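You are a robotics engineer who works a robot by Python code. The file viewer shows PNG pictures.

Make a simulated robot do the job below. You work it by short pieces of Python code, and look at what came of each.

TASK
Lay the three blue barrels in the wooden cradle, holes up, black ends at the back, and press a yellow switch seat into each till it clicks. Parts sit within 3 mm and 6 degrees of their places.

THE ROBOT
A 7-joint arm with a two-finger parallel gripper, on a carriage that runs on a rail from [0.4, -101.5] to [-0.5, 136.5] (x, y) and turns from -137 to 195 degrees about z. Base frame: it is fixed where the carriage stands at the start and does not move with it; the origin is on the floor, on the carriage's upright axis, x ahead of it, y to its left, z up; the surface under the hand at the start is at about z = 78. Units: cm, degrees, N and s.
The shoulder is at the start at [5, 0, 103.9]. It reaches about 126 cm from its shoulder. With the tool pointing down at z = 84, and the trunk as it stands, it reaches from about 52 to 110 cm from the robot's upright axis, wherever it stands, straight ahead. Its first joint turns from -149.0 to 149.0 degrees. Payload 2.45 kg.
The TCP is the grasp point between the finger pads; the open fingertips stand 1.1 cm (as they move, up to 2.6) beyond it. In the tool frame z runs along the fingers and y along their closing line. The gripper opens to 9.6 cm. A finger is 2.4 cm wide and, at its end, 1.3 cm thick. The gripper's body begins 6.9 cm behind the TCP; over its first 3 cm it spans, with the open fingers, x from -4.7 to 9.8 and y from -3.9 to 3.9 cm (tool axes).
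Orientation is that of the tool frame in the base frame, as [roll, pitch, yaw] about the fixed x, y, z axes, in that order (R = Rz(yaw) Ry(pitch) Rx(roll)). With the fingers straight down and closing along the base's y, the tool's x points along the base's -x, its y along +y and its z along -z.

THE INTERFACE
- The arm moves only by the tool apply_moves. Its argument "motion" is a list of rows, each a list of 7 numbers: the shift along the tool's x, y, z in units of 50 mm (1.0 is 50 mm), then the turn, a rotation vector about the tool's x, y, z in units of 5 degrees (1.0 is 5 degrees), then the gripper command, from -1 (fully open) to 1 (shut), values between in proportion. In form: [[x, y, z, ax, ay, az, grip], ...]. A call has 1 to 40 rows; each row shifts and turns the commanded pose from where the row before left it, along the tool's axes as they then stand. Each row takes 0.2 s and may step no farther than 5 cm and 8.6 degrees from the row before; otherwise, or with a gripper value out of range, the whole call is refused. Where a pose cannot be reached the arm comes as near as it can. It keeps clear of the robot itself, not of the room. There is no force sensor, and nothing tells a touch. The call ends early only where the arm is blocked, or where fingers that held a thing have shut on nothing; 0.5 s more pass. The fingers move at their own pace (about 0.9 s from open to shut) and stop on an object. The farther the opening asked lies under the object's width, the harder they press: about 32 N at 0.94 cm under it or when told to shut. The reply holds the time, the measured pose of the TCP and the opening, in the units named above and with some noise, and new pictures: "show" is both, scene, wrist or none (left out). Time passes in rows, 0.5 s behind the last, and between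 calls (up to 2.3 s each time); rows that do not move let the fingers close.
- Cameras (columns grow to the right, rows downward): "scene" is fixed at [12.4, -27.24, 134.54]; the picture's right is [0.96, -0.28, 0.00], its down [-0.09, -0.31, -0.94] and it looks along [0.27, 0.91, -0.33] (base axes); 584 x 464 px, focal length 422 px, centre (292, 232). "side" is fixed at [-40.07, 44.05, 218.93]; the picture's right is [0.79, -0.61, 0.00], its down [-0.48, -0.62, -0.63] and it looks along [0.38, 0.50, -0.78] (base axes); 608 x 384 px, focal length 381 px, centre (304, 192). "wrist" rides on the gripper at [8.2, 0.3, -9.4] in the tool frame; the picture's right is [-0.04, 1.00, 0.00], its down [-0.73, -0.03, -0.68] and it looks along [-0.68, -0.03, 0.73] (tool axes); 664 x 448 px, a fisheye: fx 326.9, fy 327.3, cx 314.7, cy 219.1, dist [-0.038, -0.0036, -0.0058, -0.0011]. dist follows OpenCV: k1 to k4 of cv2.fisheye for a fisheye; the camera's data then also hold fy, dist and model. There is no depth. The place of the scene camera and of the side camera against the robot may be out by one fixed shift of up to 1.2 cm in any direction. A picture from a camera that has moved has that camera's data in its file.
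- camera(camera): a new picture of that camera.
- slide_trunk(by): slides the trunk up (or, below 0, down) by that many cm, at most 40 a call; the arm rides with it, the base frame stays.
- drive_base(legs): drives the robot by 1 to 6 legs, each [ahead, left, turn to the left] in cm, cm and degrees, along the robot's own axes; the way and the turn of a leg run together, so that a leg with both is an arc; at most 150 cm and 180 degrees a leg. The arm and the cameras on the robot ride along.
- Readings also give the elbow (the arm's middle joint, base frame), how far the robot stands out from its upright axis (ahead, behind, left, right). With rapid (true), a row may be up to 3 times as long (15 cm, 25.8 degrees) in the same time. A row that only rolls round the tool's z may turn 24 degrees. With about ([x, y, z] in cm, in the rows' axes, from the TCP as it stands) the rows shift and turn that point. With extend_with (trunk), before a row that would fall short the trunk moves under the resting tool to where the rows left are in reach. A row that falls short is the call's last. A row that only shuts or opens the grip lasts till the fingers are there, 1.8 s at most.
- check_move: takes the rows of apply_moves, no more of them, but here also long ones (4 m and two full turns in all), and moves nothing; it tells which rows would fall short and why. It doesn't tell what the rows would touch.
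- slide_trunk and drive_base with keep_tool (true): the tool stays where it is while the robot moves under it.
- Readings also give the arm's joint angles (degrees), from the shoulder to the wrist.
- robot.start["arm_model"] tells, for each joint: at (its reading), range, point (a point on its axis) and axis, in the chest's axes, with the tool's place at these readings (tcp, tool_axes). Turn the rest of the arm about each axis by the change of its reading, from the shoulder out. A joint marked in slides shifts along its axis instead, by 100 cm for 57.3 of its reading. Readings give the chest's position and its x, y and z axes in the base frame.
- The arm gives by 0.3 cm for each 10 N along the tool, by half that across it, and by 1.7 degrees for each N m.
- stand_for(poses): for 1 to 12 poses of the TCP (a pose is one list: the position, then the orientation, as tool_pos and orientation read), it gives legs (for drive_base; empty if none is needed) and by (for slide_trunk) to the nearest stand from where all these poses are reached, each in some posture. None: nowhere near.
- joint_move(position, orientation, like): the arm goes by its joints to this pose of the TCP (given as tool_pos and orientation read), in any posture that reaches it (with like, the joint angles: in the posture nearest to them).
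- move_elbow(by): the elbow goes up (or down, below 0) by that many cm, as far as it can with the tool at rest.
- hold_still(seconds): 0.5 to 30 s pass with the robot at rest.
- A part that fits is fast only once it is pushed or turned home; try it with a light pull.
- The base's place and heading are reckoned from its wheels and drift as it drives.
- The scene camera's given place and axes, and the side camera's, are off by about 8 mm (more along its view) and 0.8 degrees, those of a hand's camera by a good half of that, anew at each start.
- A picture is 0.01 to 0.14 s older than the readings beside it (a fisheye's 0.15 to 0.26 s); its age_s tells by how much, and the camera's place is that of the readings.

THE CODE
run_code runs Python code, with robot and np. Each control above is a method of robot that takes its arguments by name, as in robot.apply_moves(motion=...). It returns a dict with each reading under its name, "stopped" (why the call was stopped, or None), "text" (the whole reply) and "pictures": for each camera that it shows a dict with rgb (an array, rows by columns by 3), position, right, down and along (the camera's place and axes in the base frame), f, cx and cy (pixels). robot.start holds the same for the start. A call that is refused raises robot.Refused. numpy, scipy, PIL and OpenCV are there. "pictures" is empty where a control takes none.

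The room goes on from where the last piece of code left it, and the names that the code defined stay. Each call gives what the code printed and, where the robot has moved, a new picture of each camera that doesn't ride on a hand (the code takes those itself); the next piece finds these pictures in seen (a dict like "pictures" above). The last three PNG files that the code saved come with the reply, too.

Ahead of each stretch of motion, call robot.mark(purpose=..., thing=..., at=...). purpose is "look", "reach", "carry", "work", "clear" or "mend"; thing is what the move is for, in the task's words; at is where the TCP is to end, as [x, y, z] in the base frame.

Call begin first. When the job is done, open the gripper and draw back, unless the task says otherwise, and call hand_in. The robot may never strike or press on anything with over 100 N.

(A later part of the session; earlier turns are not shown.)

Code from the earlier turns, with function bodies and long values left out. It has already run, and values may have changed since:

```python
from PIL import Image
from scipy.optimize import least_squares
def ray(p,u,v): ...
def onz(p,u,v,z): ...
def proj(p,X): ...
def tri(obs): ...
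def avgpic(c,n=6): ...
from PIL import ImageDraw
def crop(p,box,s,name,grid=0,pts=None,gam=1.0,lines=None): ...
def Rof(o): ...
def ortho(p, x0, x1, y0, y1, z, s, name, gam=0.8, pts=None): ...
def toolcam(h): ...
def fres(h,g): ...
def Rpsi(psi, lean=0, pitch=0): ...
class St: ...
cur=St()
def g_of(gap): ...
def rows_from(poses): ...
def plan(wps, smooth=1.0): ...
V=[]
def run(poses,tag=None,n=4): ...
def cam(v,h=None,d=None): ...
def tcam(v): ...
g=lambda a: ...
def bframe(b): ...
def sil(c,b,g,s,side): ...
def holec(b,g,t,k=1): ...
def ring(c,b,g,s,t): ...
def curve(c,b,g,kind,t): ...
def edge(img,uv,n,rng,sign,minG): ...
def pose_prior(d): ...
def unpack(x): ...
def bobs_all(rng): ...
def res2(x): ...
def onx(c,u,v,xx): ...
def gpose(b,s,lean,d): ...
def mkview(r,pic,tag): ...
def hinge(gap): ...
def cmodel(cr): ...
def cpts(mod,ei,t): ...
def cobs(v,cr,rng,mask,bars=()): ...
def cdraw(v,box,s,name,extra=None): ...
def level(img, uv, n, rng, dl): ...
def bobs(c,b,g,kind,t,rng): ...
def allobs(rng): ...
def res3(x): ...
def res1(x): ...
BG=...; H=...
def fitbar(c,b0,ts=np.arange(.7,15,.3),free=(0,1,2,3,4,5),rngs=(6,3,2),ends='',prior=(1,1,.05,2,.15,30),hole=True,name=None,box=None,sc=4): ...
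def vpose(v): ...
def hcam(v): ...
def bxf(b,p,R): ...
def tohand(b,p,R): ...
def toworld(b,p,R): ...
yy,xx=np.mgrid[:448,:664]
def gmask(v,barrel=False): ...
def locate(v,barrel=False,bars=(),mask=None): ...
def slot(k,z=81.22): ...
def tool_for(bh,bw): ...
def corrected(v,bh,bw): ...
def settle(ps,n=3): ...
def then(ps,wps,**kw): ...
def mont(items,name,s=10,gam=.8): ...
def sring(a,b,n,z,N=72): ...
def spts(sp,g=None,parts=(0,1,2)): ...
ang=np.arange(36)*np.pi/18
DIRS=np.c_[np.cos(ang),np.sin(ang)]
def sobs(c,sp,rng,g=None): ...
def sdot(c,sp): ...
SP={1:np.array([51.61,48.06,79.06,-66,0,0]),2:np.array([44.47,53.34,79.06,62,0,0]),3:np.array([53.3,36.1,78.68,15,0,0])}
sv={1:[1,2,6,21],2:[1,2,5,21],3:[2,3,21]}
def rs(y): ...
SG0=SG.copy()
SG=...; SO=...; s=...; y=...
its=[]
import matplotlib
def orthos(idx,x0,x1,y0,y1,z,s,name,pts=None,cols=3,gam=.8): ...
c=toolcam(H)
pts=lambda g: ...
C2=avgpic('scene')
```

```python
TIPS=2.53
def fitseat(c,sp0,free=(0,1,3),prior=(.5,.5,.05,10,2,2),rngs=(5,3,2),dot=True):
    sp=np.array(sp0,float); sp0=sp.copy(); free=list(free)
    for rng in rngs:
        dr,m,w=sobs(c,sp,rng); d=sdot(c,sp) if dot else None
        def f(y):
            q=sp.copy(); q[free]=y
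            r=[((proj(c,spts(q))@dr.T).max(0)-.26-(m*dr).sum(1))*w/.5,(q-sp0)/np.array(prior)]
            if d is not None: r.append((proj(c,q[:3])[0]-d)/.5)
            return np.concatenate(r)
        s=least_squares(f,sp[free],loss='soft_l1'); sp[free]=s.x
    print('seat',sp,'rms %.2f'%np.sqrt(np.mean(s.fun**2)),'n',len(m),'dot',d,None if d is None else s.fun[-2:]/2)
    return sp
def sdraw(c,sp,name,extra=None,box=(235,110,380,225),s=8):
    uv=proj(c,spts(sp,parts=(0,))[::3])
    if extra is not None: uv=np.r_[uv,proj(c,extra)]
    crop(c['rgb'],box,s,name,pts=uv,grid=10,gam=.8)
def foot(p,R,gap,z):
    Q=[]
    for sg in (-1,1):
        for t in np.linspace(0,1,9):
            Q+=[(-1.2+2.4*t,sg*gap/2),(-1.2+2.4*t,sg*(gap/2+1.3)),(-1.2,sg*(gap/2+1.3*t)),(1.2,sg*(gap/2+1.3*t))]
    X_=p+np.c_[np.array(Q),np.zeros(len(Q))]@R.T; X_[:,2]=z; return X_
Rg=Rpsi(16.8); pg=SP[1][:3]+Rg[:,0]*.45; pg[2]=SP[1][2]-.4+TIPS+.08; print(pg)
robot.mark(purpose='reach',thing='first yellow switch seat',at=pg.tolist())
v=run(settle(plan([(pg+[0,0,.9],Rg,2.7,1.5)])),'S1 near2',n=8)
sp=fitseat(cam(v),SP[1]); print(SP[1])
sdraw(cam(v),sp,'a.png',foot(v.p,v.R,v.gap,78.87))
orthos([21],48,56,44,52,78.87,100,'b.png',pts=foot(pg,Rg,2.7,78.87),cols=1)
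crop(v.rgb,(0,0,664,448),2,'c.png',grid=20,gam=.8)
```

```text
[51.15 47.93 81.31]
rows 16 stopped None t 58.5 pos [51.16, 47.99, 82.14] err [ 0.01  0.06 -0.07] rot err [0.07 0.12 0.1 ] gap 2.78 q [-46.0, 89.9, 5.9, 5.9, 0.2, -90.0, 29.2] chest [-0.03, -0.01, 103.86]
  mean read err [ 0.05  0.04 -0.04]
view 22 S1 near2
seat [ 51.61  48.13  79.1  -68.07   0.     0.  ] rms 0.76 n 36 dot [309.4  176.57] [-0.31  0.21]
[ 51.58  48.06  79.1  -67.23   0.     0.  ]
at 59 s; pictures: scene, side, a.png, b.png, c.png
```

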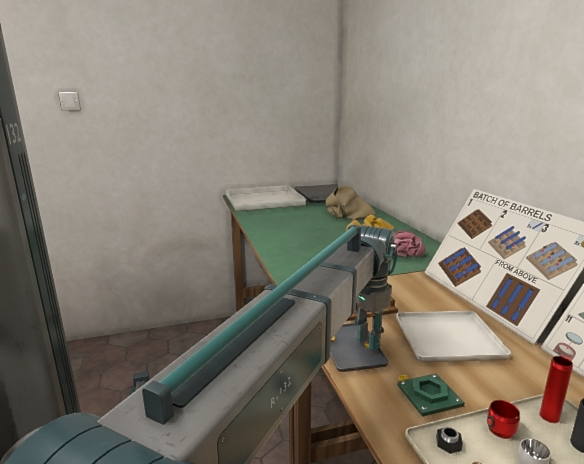

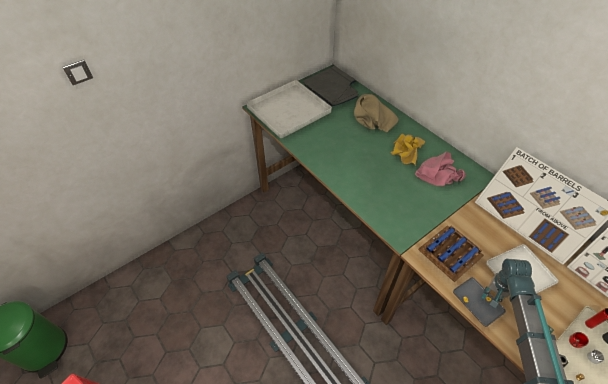

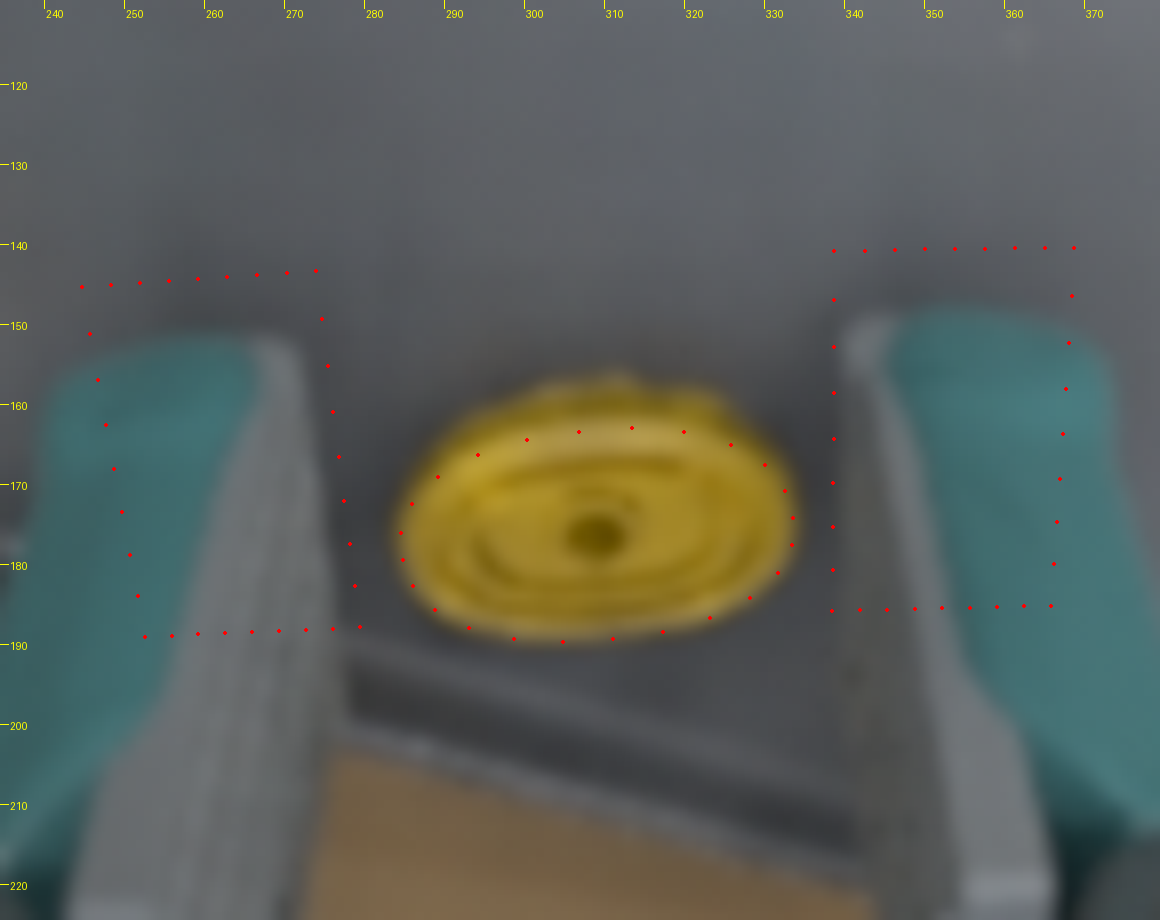

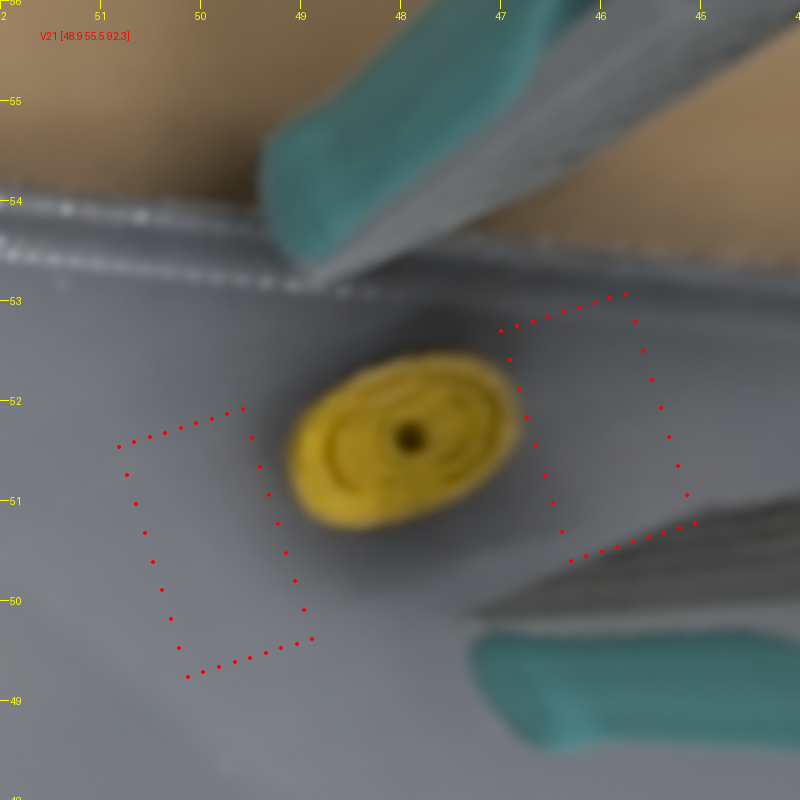

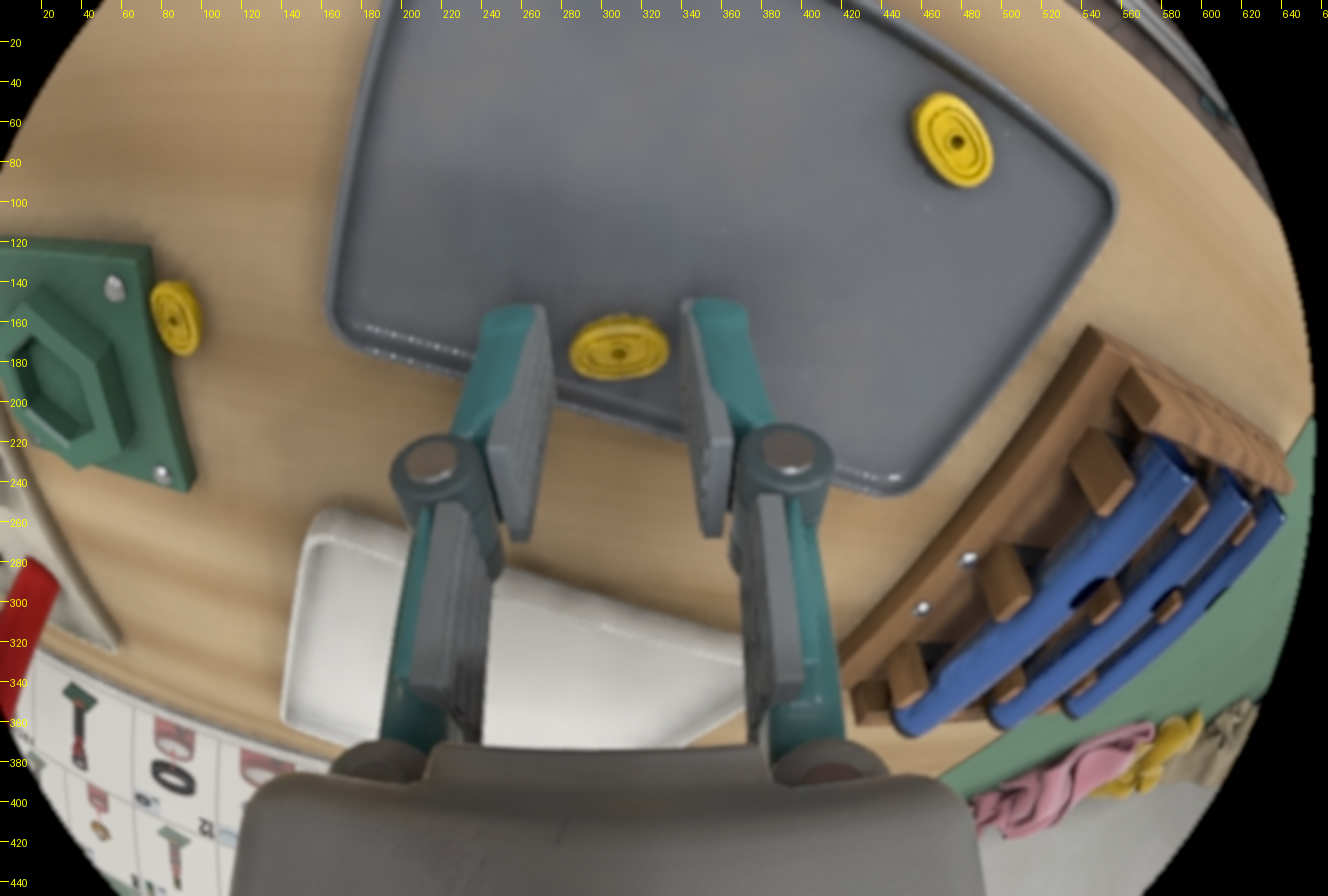

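```python
SP[2]=fitseat(cam(v),SP[2]); s3=fitseat(cam(v),SP[3])
pg=sp[:3]+Rg[:,0]*.5-(v.p-v.pc); pg[2]=81.29; print(pg)
v=run(plan([(pg,Rg,2.7,.6)])+[(pg,Rg,g) for g in (2.7,2.35,2.35,1.8,1.8,1.8,1.8)],'S1 grip',n=8)
sp=fitseat(cam(v),sp); sh=tohand(sp,*vpose(v)); print(sh)
sdraw(cam(v),sp,'a.png')
fitseat(cam(v),SP[2]);
```

```text
seat [44.48 53.43 79.12 59.19  0.    0.  ] rms 0.46 n 36 dot [478.34  70.35] [0.39 0.48]
seat [53.32 36.12 78.71 12.27  0.    0.  ] rms 0.46 n 36 dot [ 86.01 160.  ] [-0.2   0.33]
[51.11 47.97 81.29]
rows 11 stopped None t 61.2 pos [51.1, 48.19, 80.99] err [-0.01  0.22 -0.3 ] rot err [ 0.07  0.12 -0.  ] gap 2.22 q [-46.1, 89.1, 5.9, 5.9, 0.2, -89.2, 29.3] chest [-0.03, -0.01, 103.86]
  mean read err [ 0.04  0.15 -0.18]
view 23 S1 grip
seat [ 51.57  48.15  79.1  -67.08   0.     0.  ] rms 1.29 n 35 dot [307.92 189.44] [-0.31  0.19]
[  0.46  -0.01  -2.08 -83.9   -0.06  -0.03]
seat [44.49 53.37 79.12 59.62  0.    0.  ] rms 0.68 n 36 dot [485.73  77.48] [0.35 0.62]
at 61 s; pictures: scene, side, a.png
```

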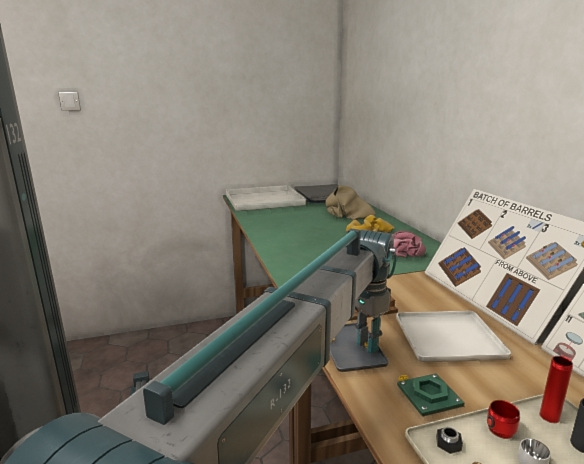

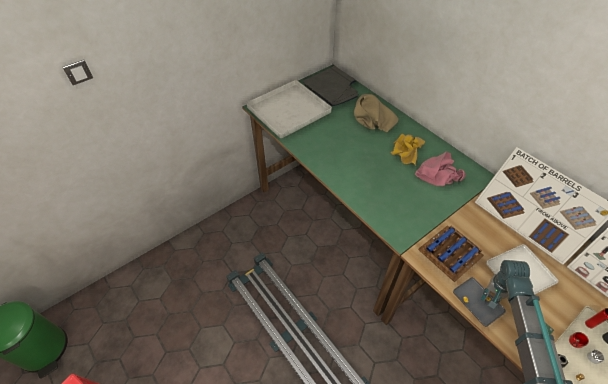

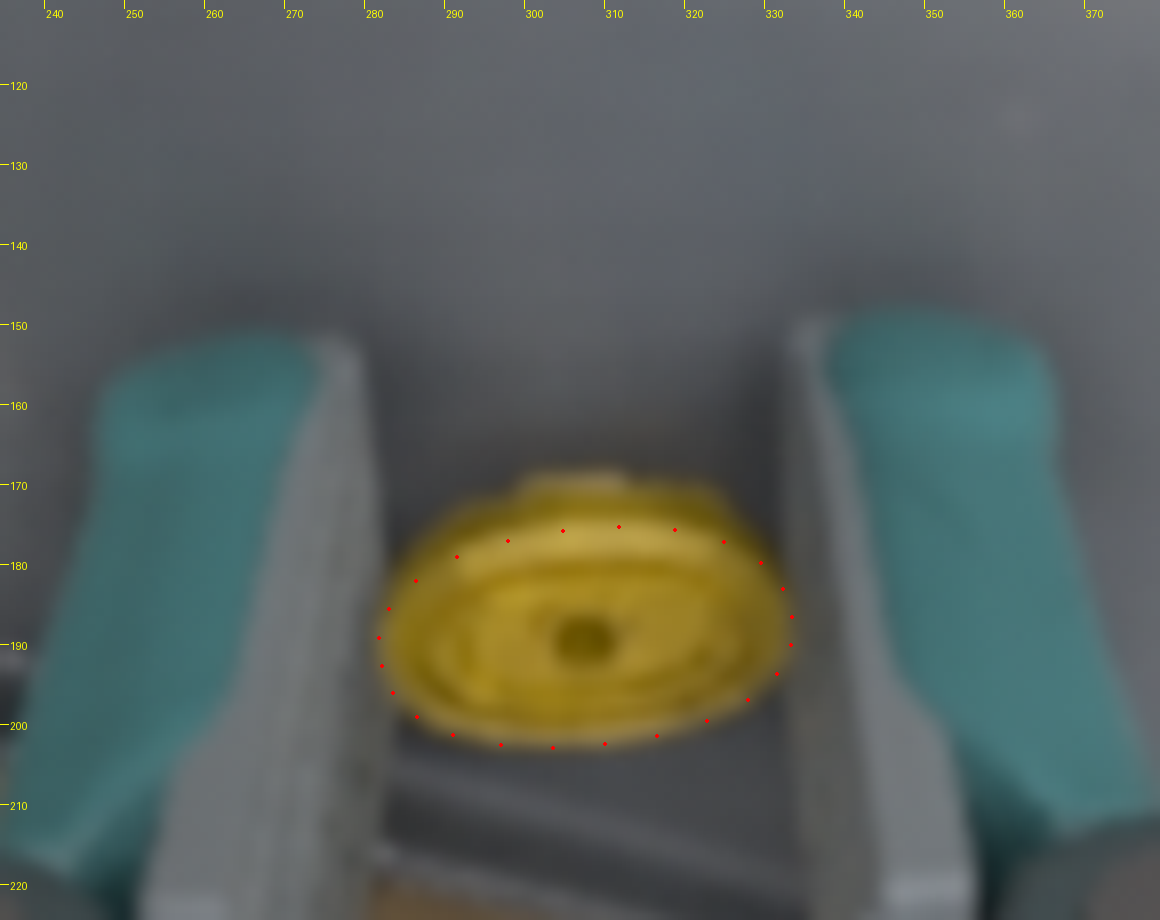

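```python
def holepose(b,dz):
    o,M=bframe(b); q=o+M@[BG[2],0,BG[0]]; return np.r_[q+[0,0,dz],b[3],0,0]
BW={1:np.array([48.68,76.24,81.29,.21,0,0]),0:np.array([48.78,70.23,81.29,.21,0,0]),-1:np.array([48.7,64.2,81.29,.21,0,0])}
sh[4:]=0; sh1=sh.copy()
pT,RT=tool_for(sh,holepose(BW[1],.2)); print(pT)
robot.mark(purpose='carry',thing='first yellow switch seat',at=pT.tolist())
ps=settle(plan([(cur.p+[0,.3,3],cur.R,1.8,1.2),((52.3,59,88),Rpsi(42),1.8,3.3),(pT+[0,-2,3.4],RT,1.8,3.3),(pT+[0,0,2.4],RT,1.8,1.5)]))
print(robot.check_move(motion=rows_from(ps))['text'])
v=run(ps,'S1 over',n=8)
def smask(v):
    m=gmask(v); m[160:210,275:340]=True; return m
locate(v,bars=(-1,0,1),mask=smask(v))
c=hcam(v); c['mask']=None; sh=fitseat(c,sh)
cdraw(v,(0,0,664,448),2,'a.png')
c=cam(v); sdraw(c,toworld(sh,*vpose(v)),'b.png',holec(BW[1],BG,np.arange(0,6.28,.2)))
```

```text
[53.76 75.8  84.68]
every row is in reach
rows 18 stopped None t 64.9 pos [53.72, 75.87, 86.99] err [-0.04  0.07 -0.09] rot err [ 0.1  -0.01  0.09] gap 2.22 q [-57.3, 93.0, 12.7, 12.7, 0.0, -93.0, -26.9] chest [-0.03, -0.01, 103.86]
  mean read err [-0.01  0.08 -0.08]
view 24 S1 over
located: off cmd [-0.04  0.05 -0.04] [ 0.12 -0.14  0.16] n 185 rms 0.62
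seat [  0.48   0.04  -2.08 -81.91   0.     0.  ] rms 0.99 n 25 dot [307.53 189.37] [1.2  0.57]
at 65 s; pictures: scene, side, a.png, b.png
```

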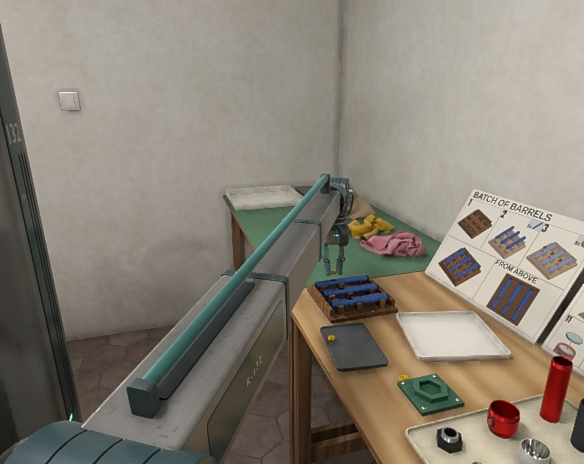

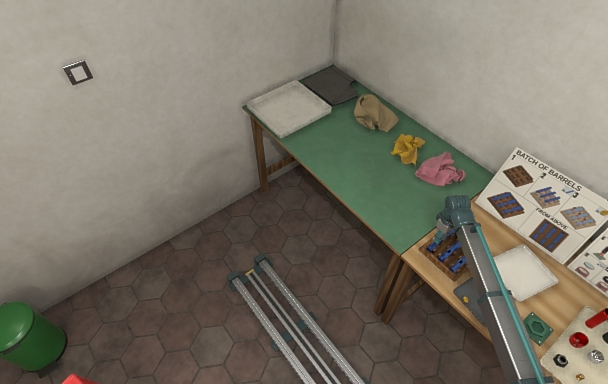

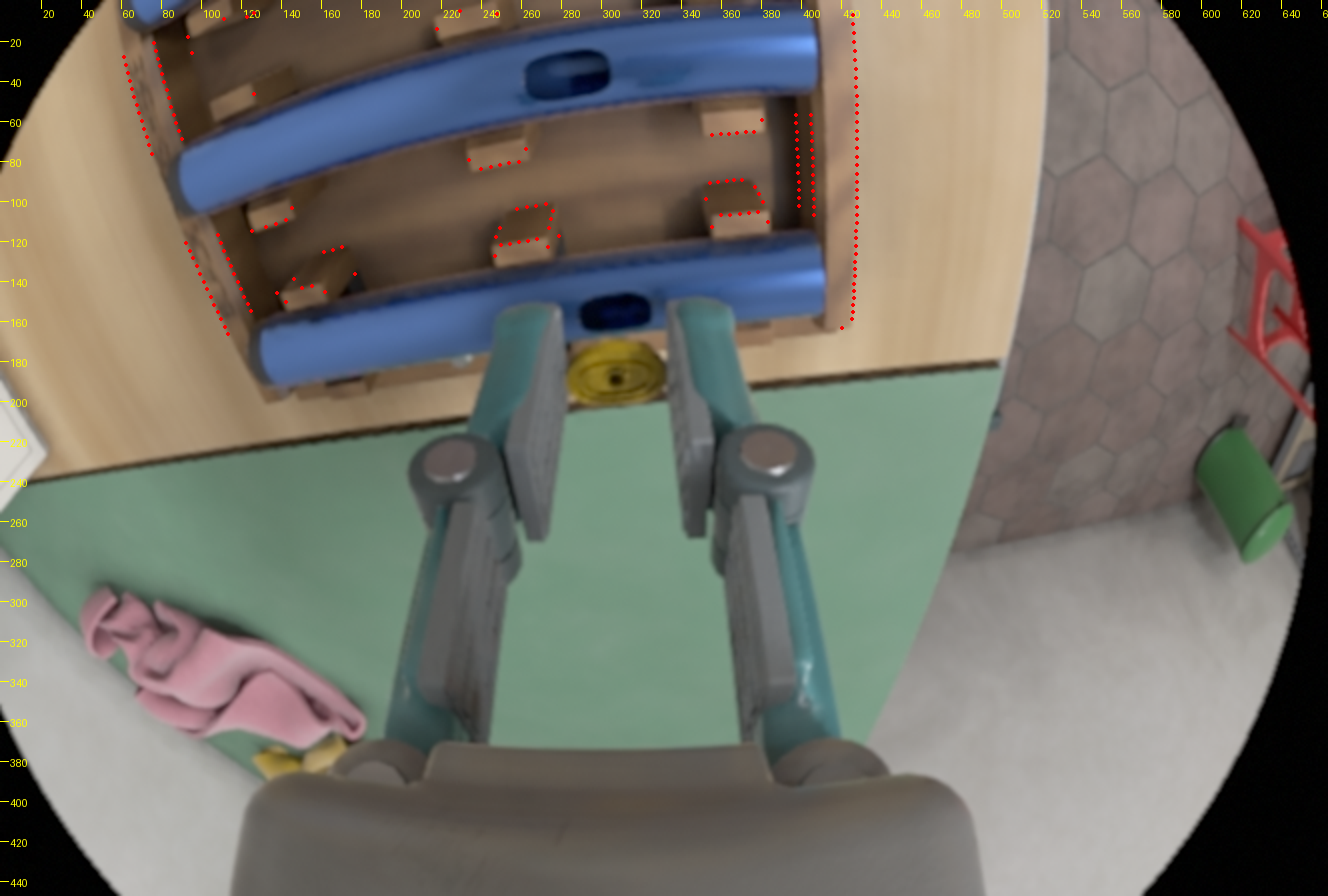

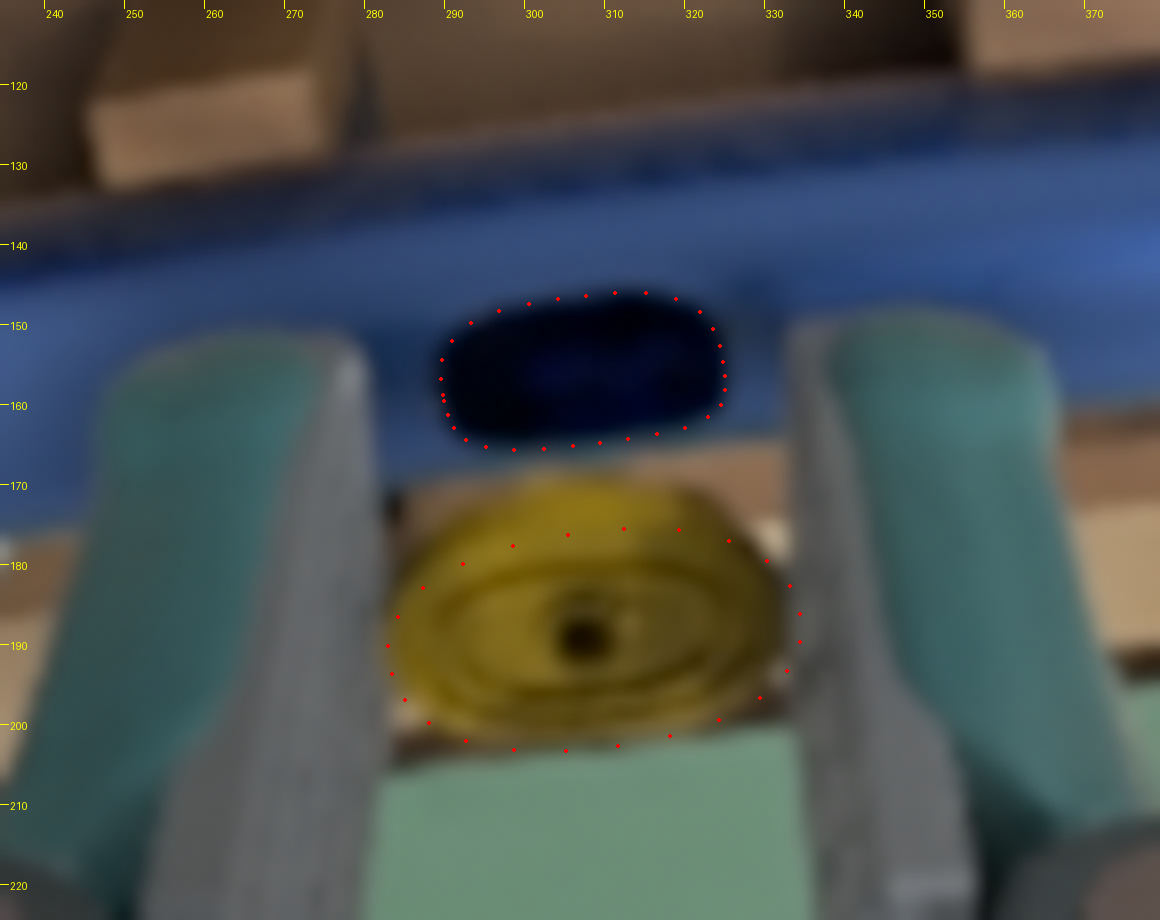

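```python
c=cam(v); c['mask']=None
for k in (1,0): BW[k]=fitbar(c,BW[k],ts=np.array([2.5]),free=(0,5))
sh=sh1.copy()
pT,RT=corrected(v,sh,holepose(BW[1],.42)); print(pT)
robot.mark(purpose='work',thing='first yellow switch seat',at=pT.tolist())
v=run(settle(plan([(pT+[0,0,.7],RT,1.8,.7),(pT,RT,1.8,.2)]),4),'S1 in',n=8)
def status(v,k,sh,name='b.png'):
    locate(v,bars=(-1,0,1),mask=smask(v)); c=hcam(v); d=sdot(c,sh); print('dot',d,'model',proj(c,sh[:3])[0])
    sw=toworld(sh,*vpose(v)); print('seat - hole',sw-holepose(BW[k],0))
    sdraw(cam(v),sw,name,holec(BW[k],BG,np.arange(0,6.28,.2)))
status(v,1,sh)
crop(avgpic('scene'),(305,245,385,305),12,'c.png',grid=10,gam=.7)
```

```text
bar [48.68 76.24 81.29  0.21  0.   -0.42] bias 1.19 rms 0.25 n [0, 1, 31]
bar [48.79 70.23 81.29  0.21  0.   -1.29] bias 1.17 rms 0.46 n [1, 1, 42]
[53.8  75.74 84.94]
rows 12 stopped None t 67.4 pos [53.79, 75.78, 85.16] err [-0.01  0.04  0.22] rot err [ 0.23 -0.05  0.24] gap 2.22 q [-57.2, 91.8, 12.7, 12.7, 0.1, -91.7, -27.0] chest [-0.05, -0.03, 103.86]
  mean read err [0.06 0.01 0.21]
view 25 S1 in
located: off cmd [0.   0.01 0.16] [ 0.3  -0.15  0.32] n 198 rms 0.69
dot [307.52 189.41] model [307.62 189.63]
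seat - hole [ 0.04 -0.04  0.62  0.17 -0.01 -0.18]
at 67 s; pictures: scene, side, b.png, c.png
```

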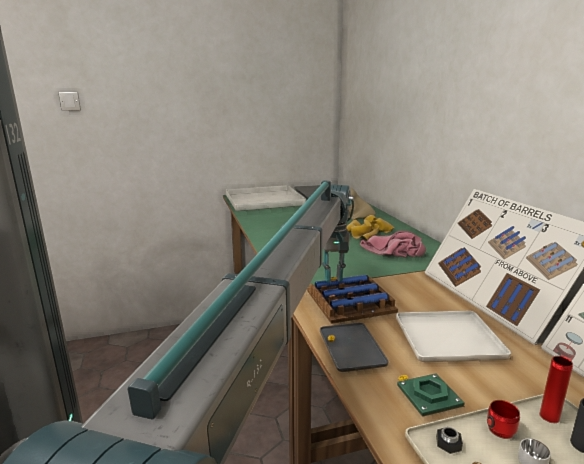

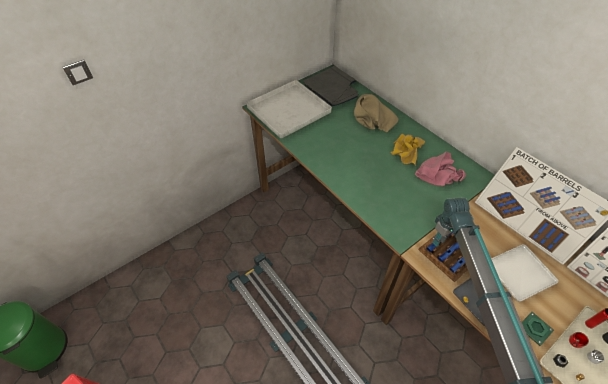

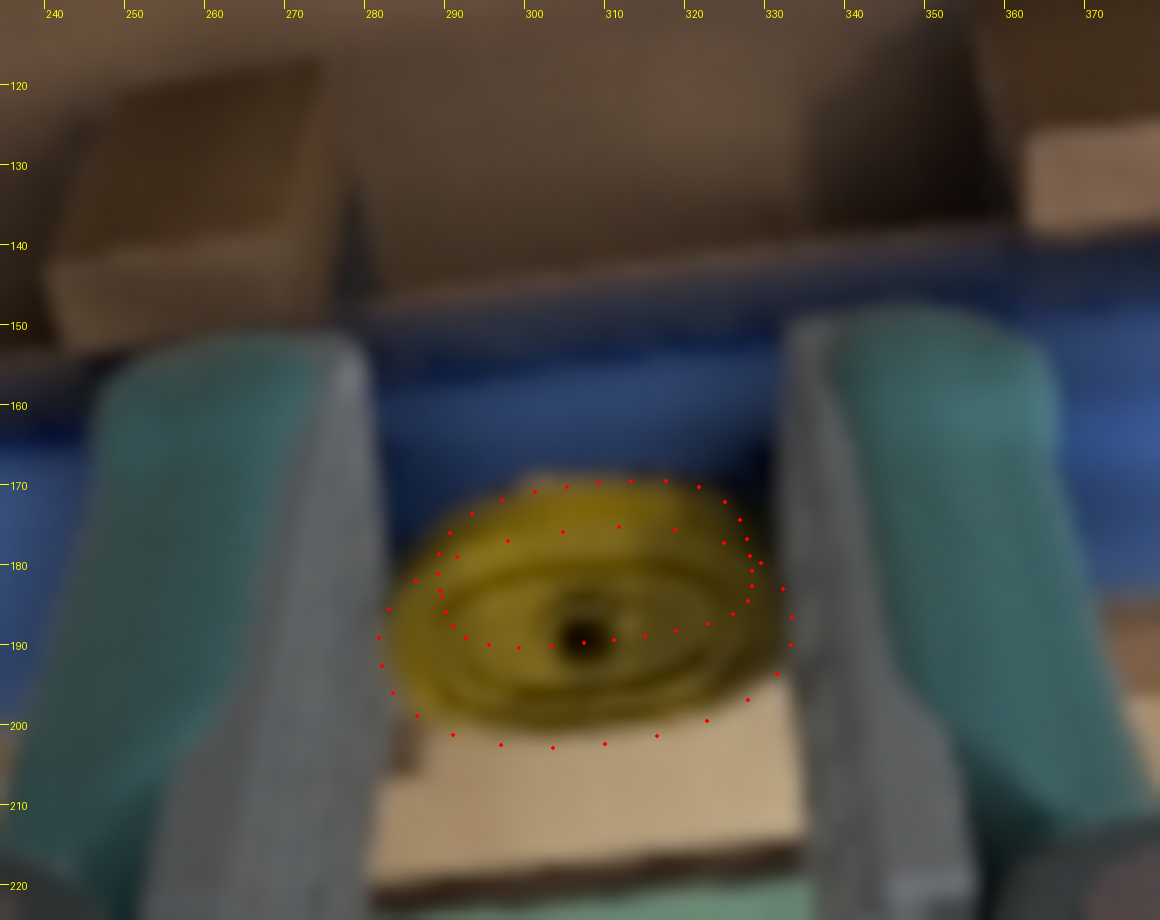

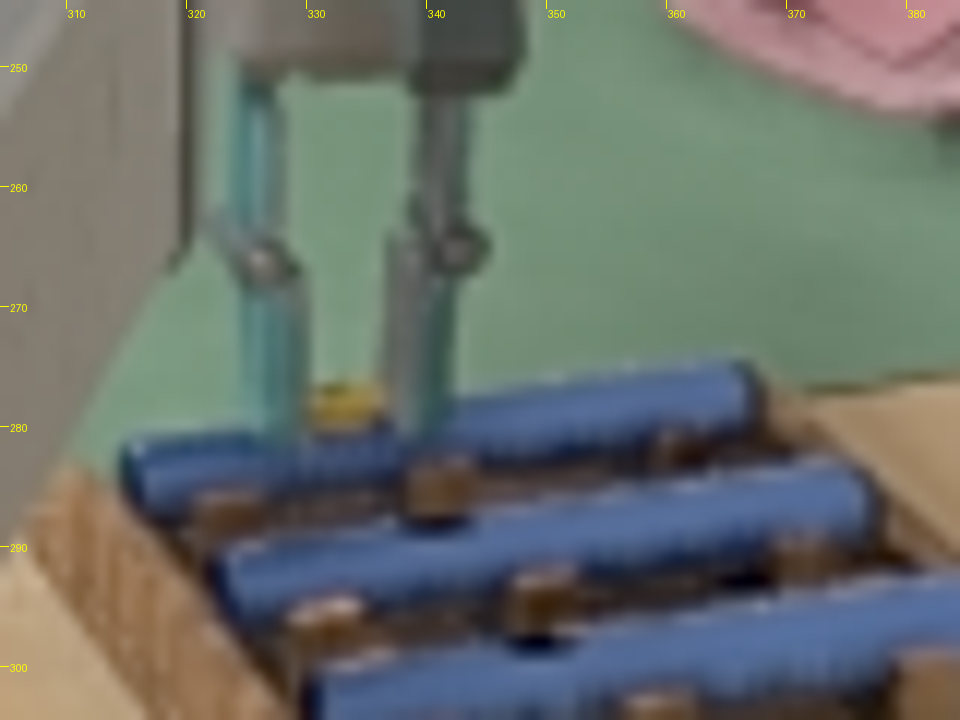

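```python
p2=cur.p+[-.02,.03,-.35]
robot.mark(purpose='work',thing='first yellow switch seat',at=p2.tolist())
v=run(settle(plan([(p2,cur.R,1.8,.2)]),4),'S1 push',n=8)
status(v,1,sh)
```

```text
rows 8 stopped None t 69.1 pos [53.79, 75.81, 85.14] err [0.01 0.04 0.55] rot err [ 0.41 -0.27  0.14] gap 2.22 q [-57.2, 91.8, 12.7, 12.7, 0.1, -91.5, -27.0] chest [-0.02, -0.17, 103.79]
  mean read err [-0.    0.06  0.53]
view 26 S1 push
located: off cmd [ 0.02 -0.    0.49] [ 0.4  -0.31  0.31] n 193 rms 0.70
dot [307.54 189.4 ] model [307.62 189.63]
seat - hole [ 0.05 -0.02  0.6   0.15 -0.17 -0.28]
at 69 s; pictures: scene, side, b.png
```

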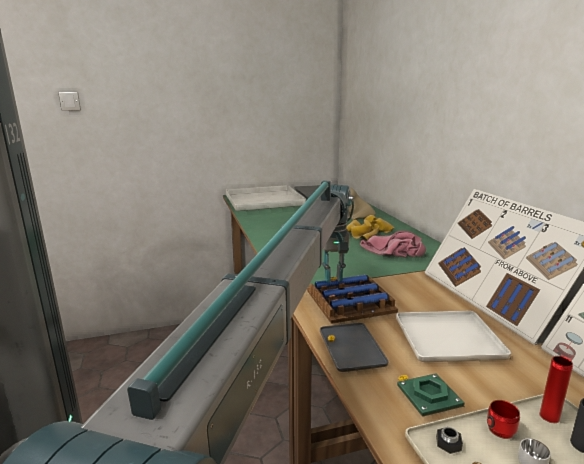

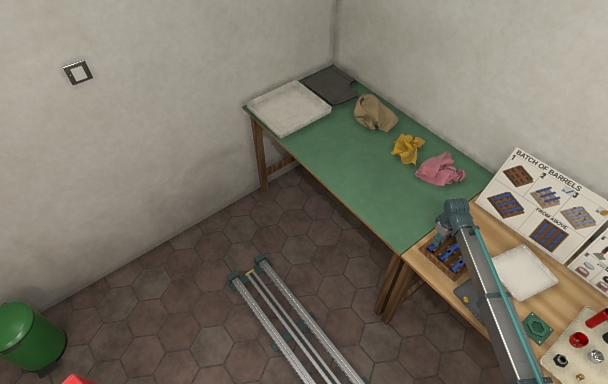

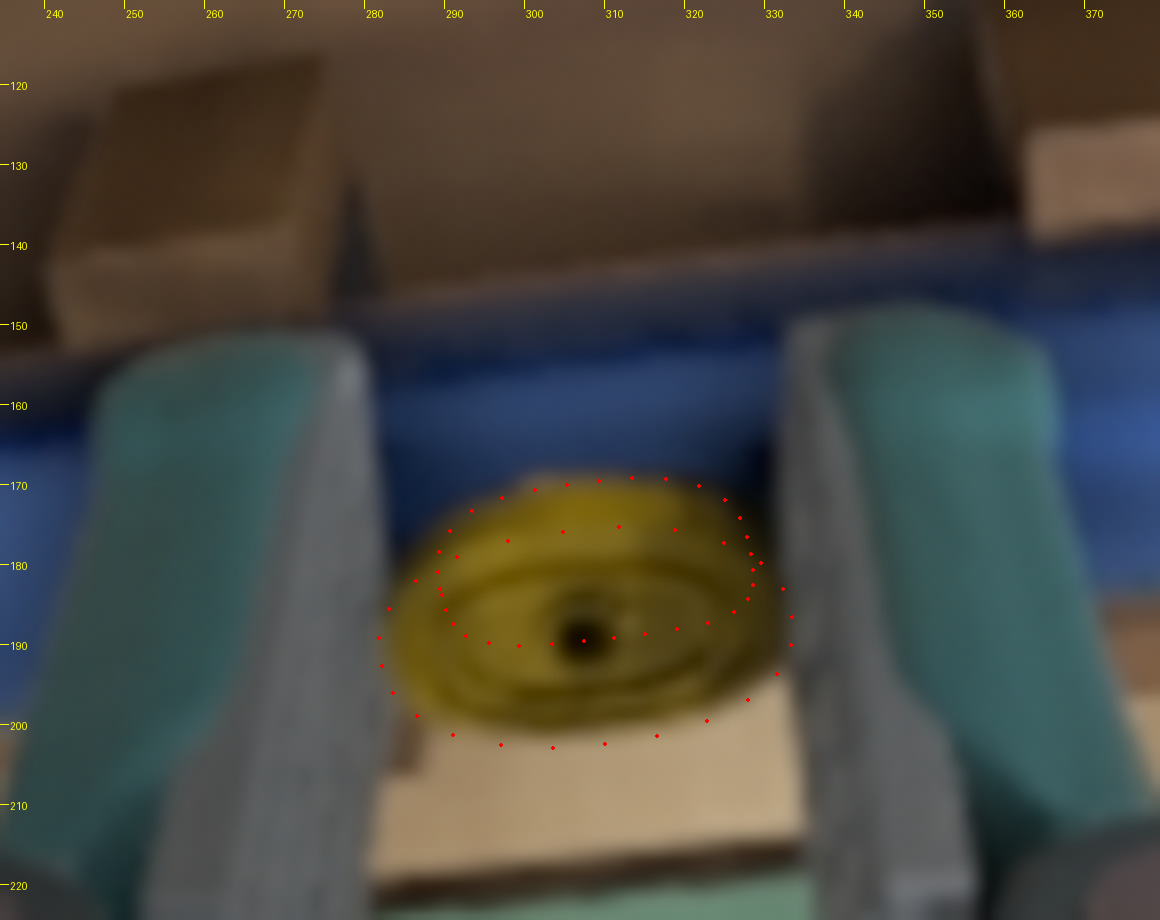

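```python
p3=cur.p+[0,0,.6]; R_=cur.R.copy()
robot.mark(purpose='clear',thing='first yellow switch seat',at=p3.tolist())
v=run(plan([(p3,R_,1.8,.5)])+[(p3,R_,g) for g in (1.8,2.2,2.55,2.9,2.9,2.9,2.9)],'S1 free',n=8)
status(v,1,sh)
def seatz(v,k):
    c=cam(v); h=holepose(BW[k],.3); d=sdot(c,h); o,r=ray(c,*d); q=o+r*((h[:2]-o[:2])@r[:2])/(r[:2]@r[:2]); print('slot',k,'dot',d,'from hole',q-holepose(BW[k],0)[:3]); return q
seatz(v,1)
crop(avgpic('scene'),(305,245,385,305),12,'c.png',grid=10,gam=.7)
```

```text
rows 11 stopped None t 71.6 pos [53.85, 75.82, 85.16] err [ 0.07  0.05 -0.03] rot err [ 0.33 -0.06  0.24] gap 2.84 q [-57.2, 91.9, 12.7, 12.7, 0.0, -91.8, -26.9] chest [0.1, -0.03, 103.86]
  mean read err [0.07 0.01 0.01]
view 27 S1 free
located: off cmd [ 0.02 -0.    0.02] [ 0.23 -0.25  0.29] n 200 rms 0.66
dot [308.33 187.26] model [307.62 189.63]
seat - hole [ 0.05 -0.02  0.74  0.13 -0.1  -0.11]
slot 1 dot [308.33 187.26] from hole [ 0.03 -0.    0.55]
at 72 s; pictures: scene, side, b.png, c.png
```

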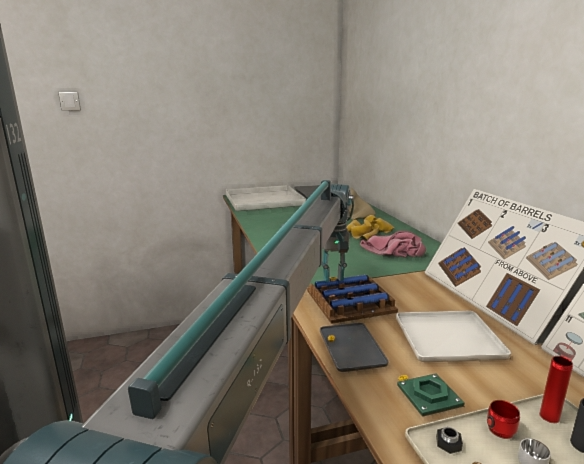

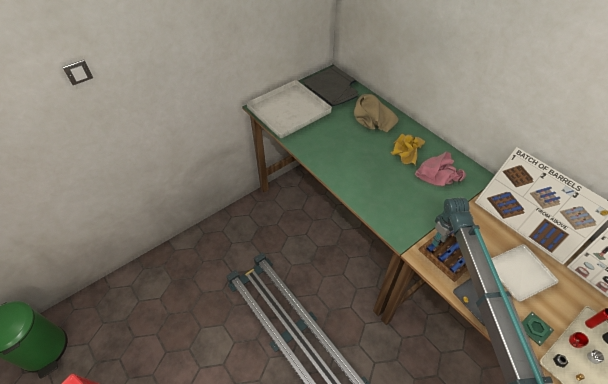

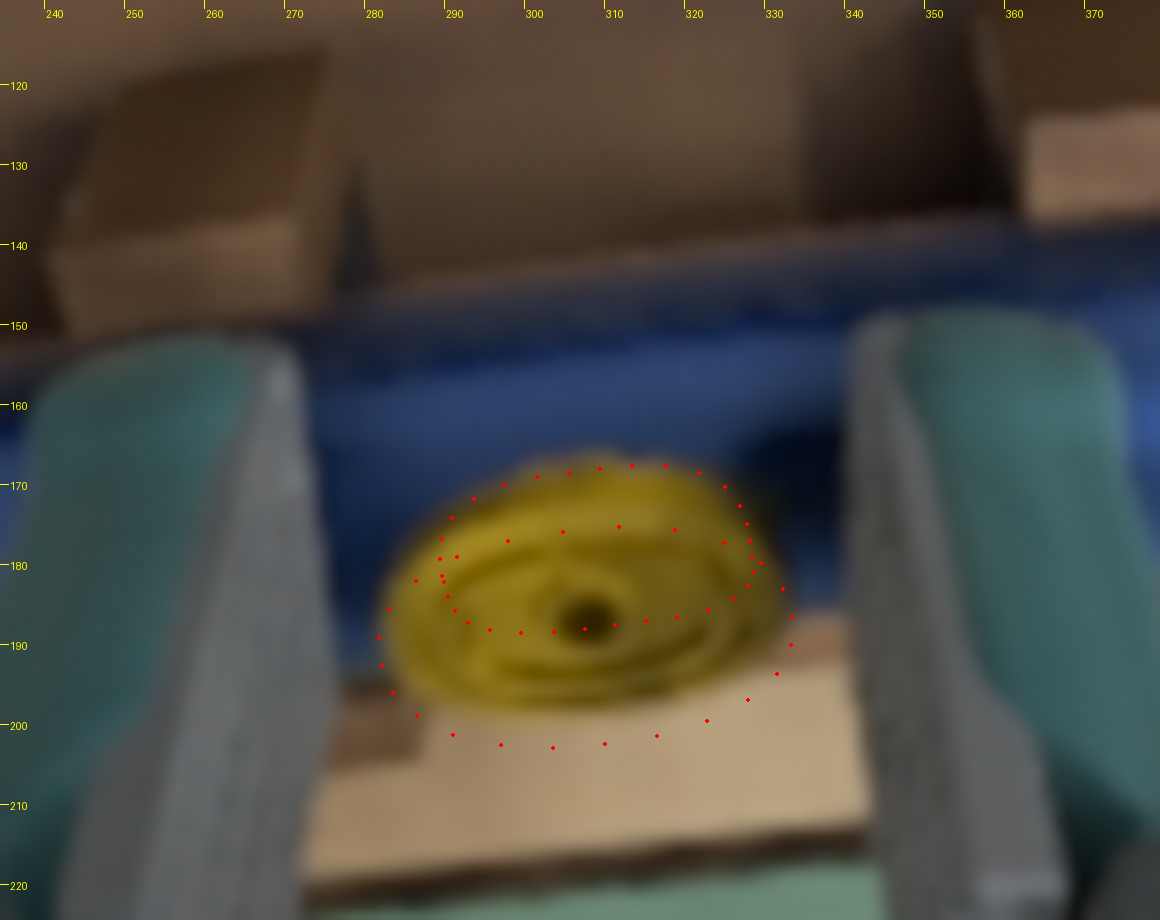

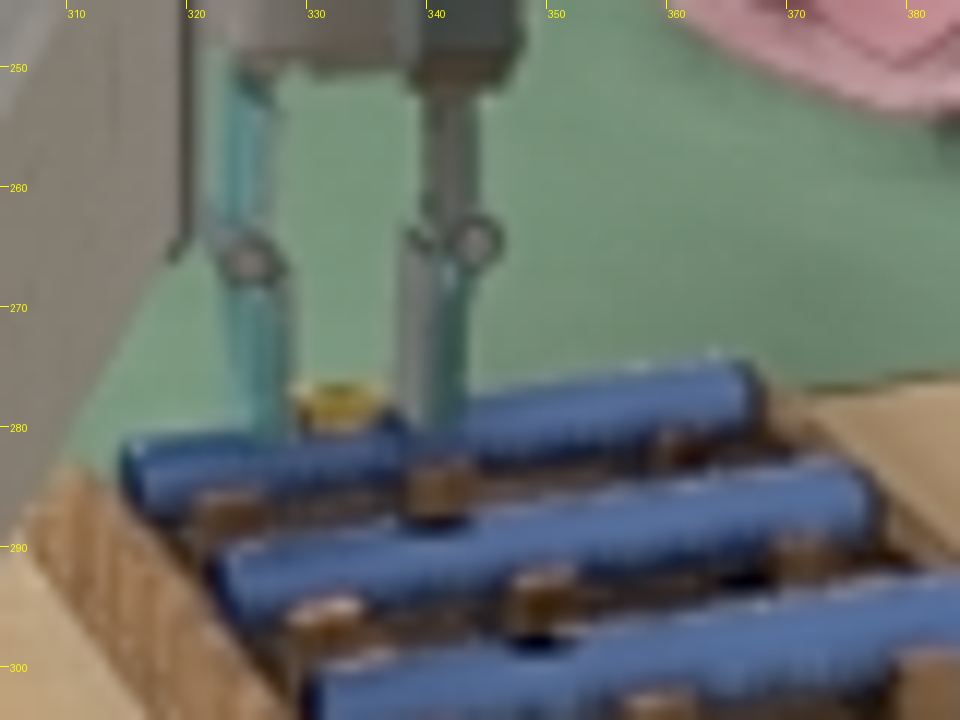

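```python
h=holepose(BW[1],0); R_=cur.R.copy()
pa=np.array([h[0]-.02,h[1],86.0]); pb=np.array([h[0]-.02,h[1],84.35])
robot.mark(purpose='work',thing='first yellow switch seat',at=[h[0],h[1],85.2])
ps=plan([(pa,R_,2.9,.6)])+[(pa,R_,g) for g in (1.8,.8,.8,.8)]
v=run(ps,'S1 ready'); locate(v,bars=(-1,0,1),mask=smask(v))
crop(v.rgb,(235,110,380,225),7,'a.png',grid=10,gam=.8)
if v.gap<1.1:
    v=run(settle(plan([(pb,R_,.8,.25)]),4),'S1 press',n=8); locate(v,bars=(-1,0,1),mask=smask(v)); print('TCP',vpose(v)[0])
    crop(v.rgb,(235,110,380,225),7,'b.png',grid=10,gam=.8)
```

```text
rows 8 stopped None t 73.7 pos [53.79, 76.26, 85.9] err [-0.01  0.01 -0.1 ] rot err [ 0.23 -0.05  0.24] gap 0.71 q [-57.4, 92.4, 12.8, 12.8, 0.0, -92.4, -26.8] chest [0.1, -0.03, 103.86]
  mean read err [-0.02  0.   -0.03]
view 28 S1 ready
located: off cmd [ 0.01 -0.01  0.03] [ 0.21 -0.23  0.3 ] n 196 rms 0.63
rows 13 stopped None t 76.6 pos [53.83, 76.35, 85.3] err [0.03 0.1  0.95] rot err [ 0.4  -0.37  0.14] gap 0.72 q [-57.5, 91.8, 12.8, 12.8, -0.1, -91.6, -26.7] chest [-0.0, -0.19, 103.86]
  mean read err [0.02 0.05 0.98]
view 29 S1 press
located: off cmd [0.   0.07 0.51] [0.28 0.29 0.08] n 82 rms 0.93
TCP [53.8  76.32 84.86]
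at 77 s; pictures: scene, side, a.png, b.png
```

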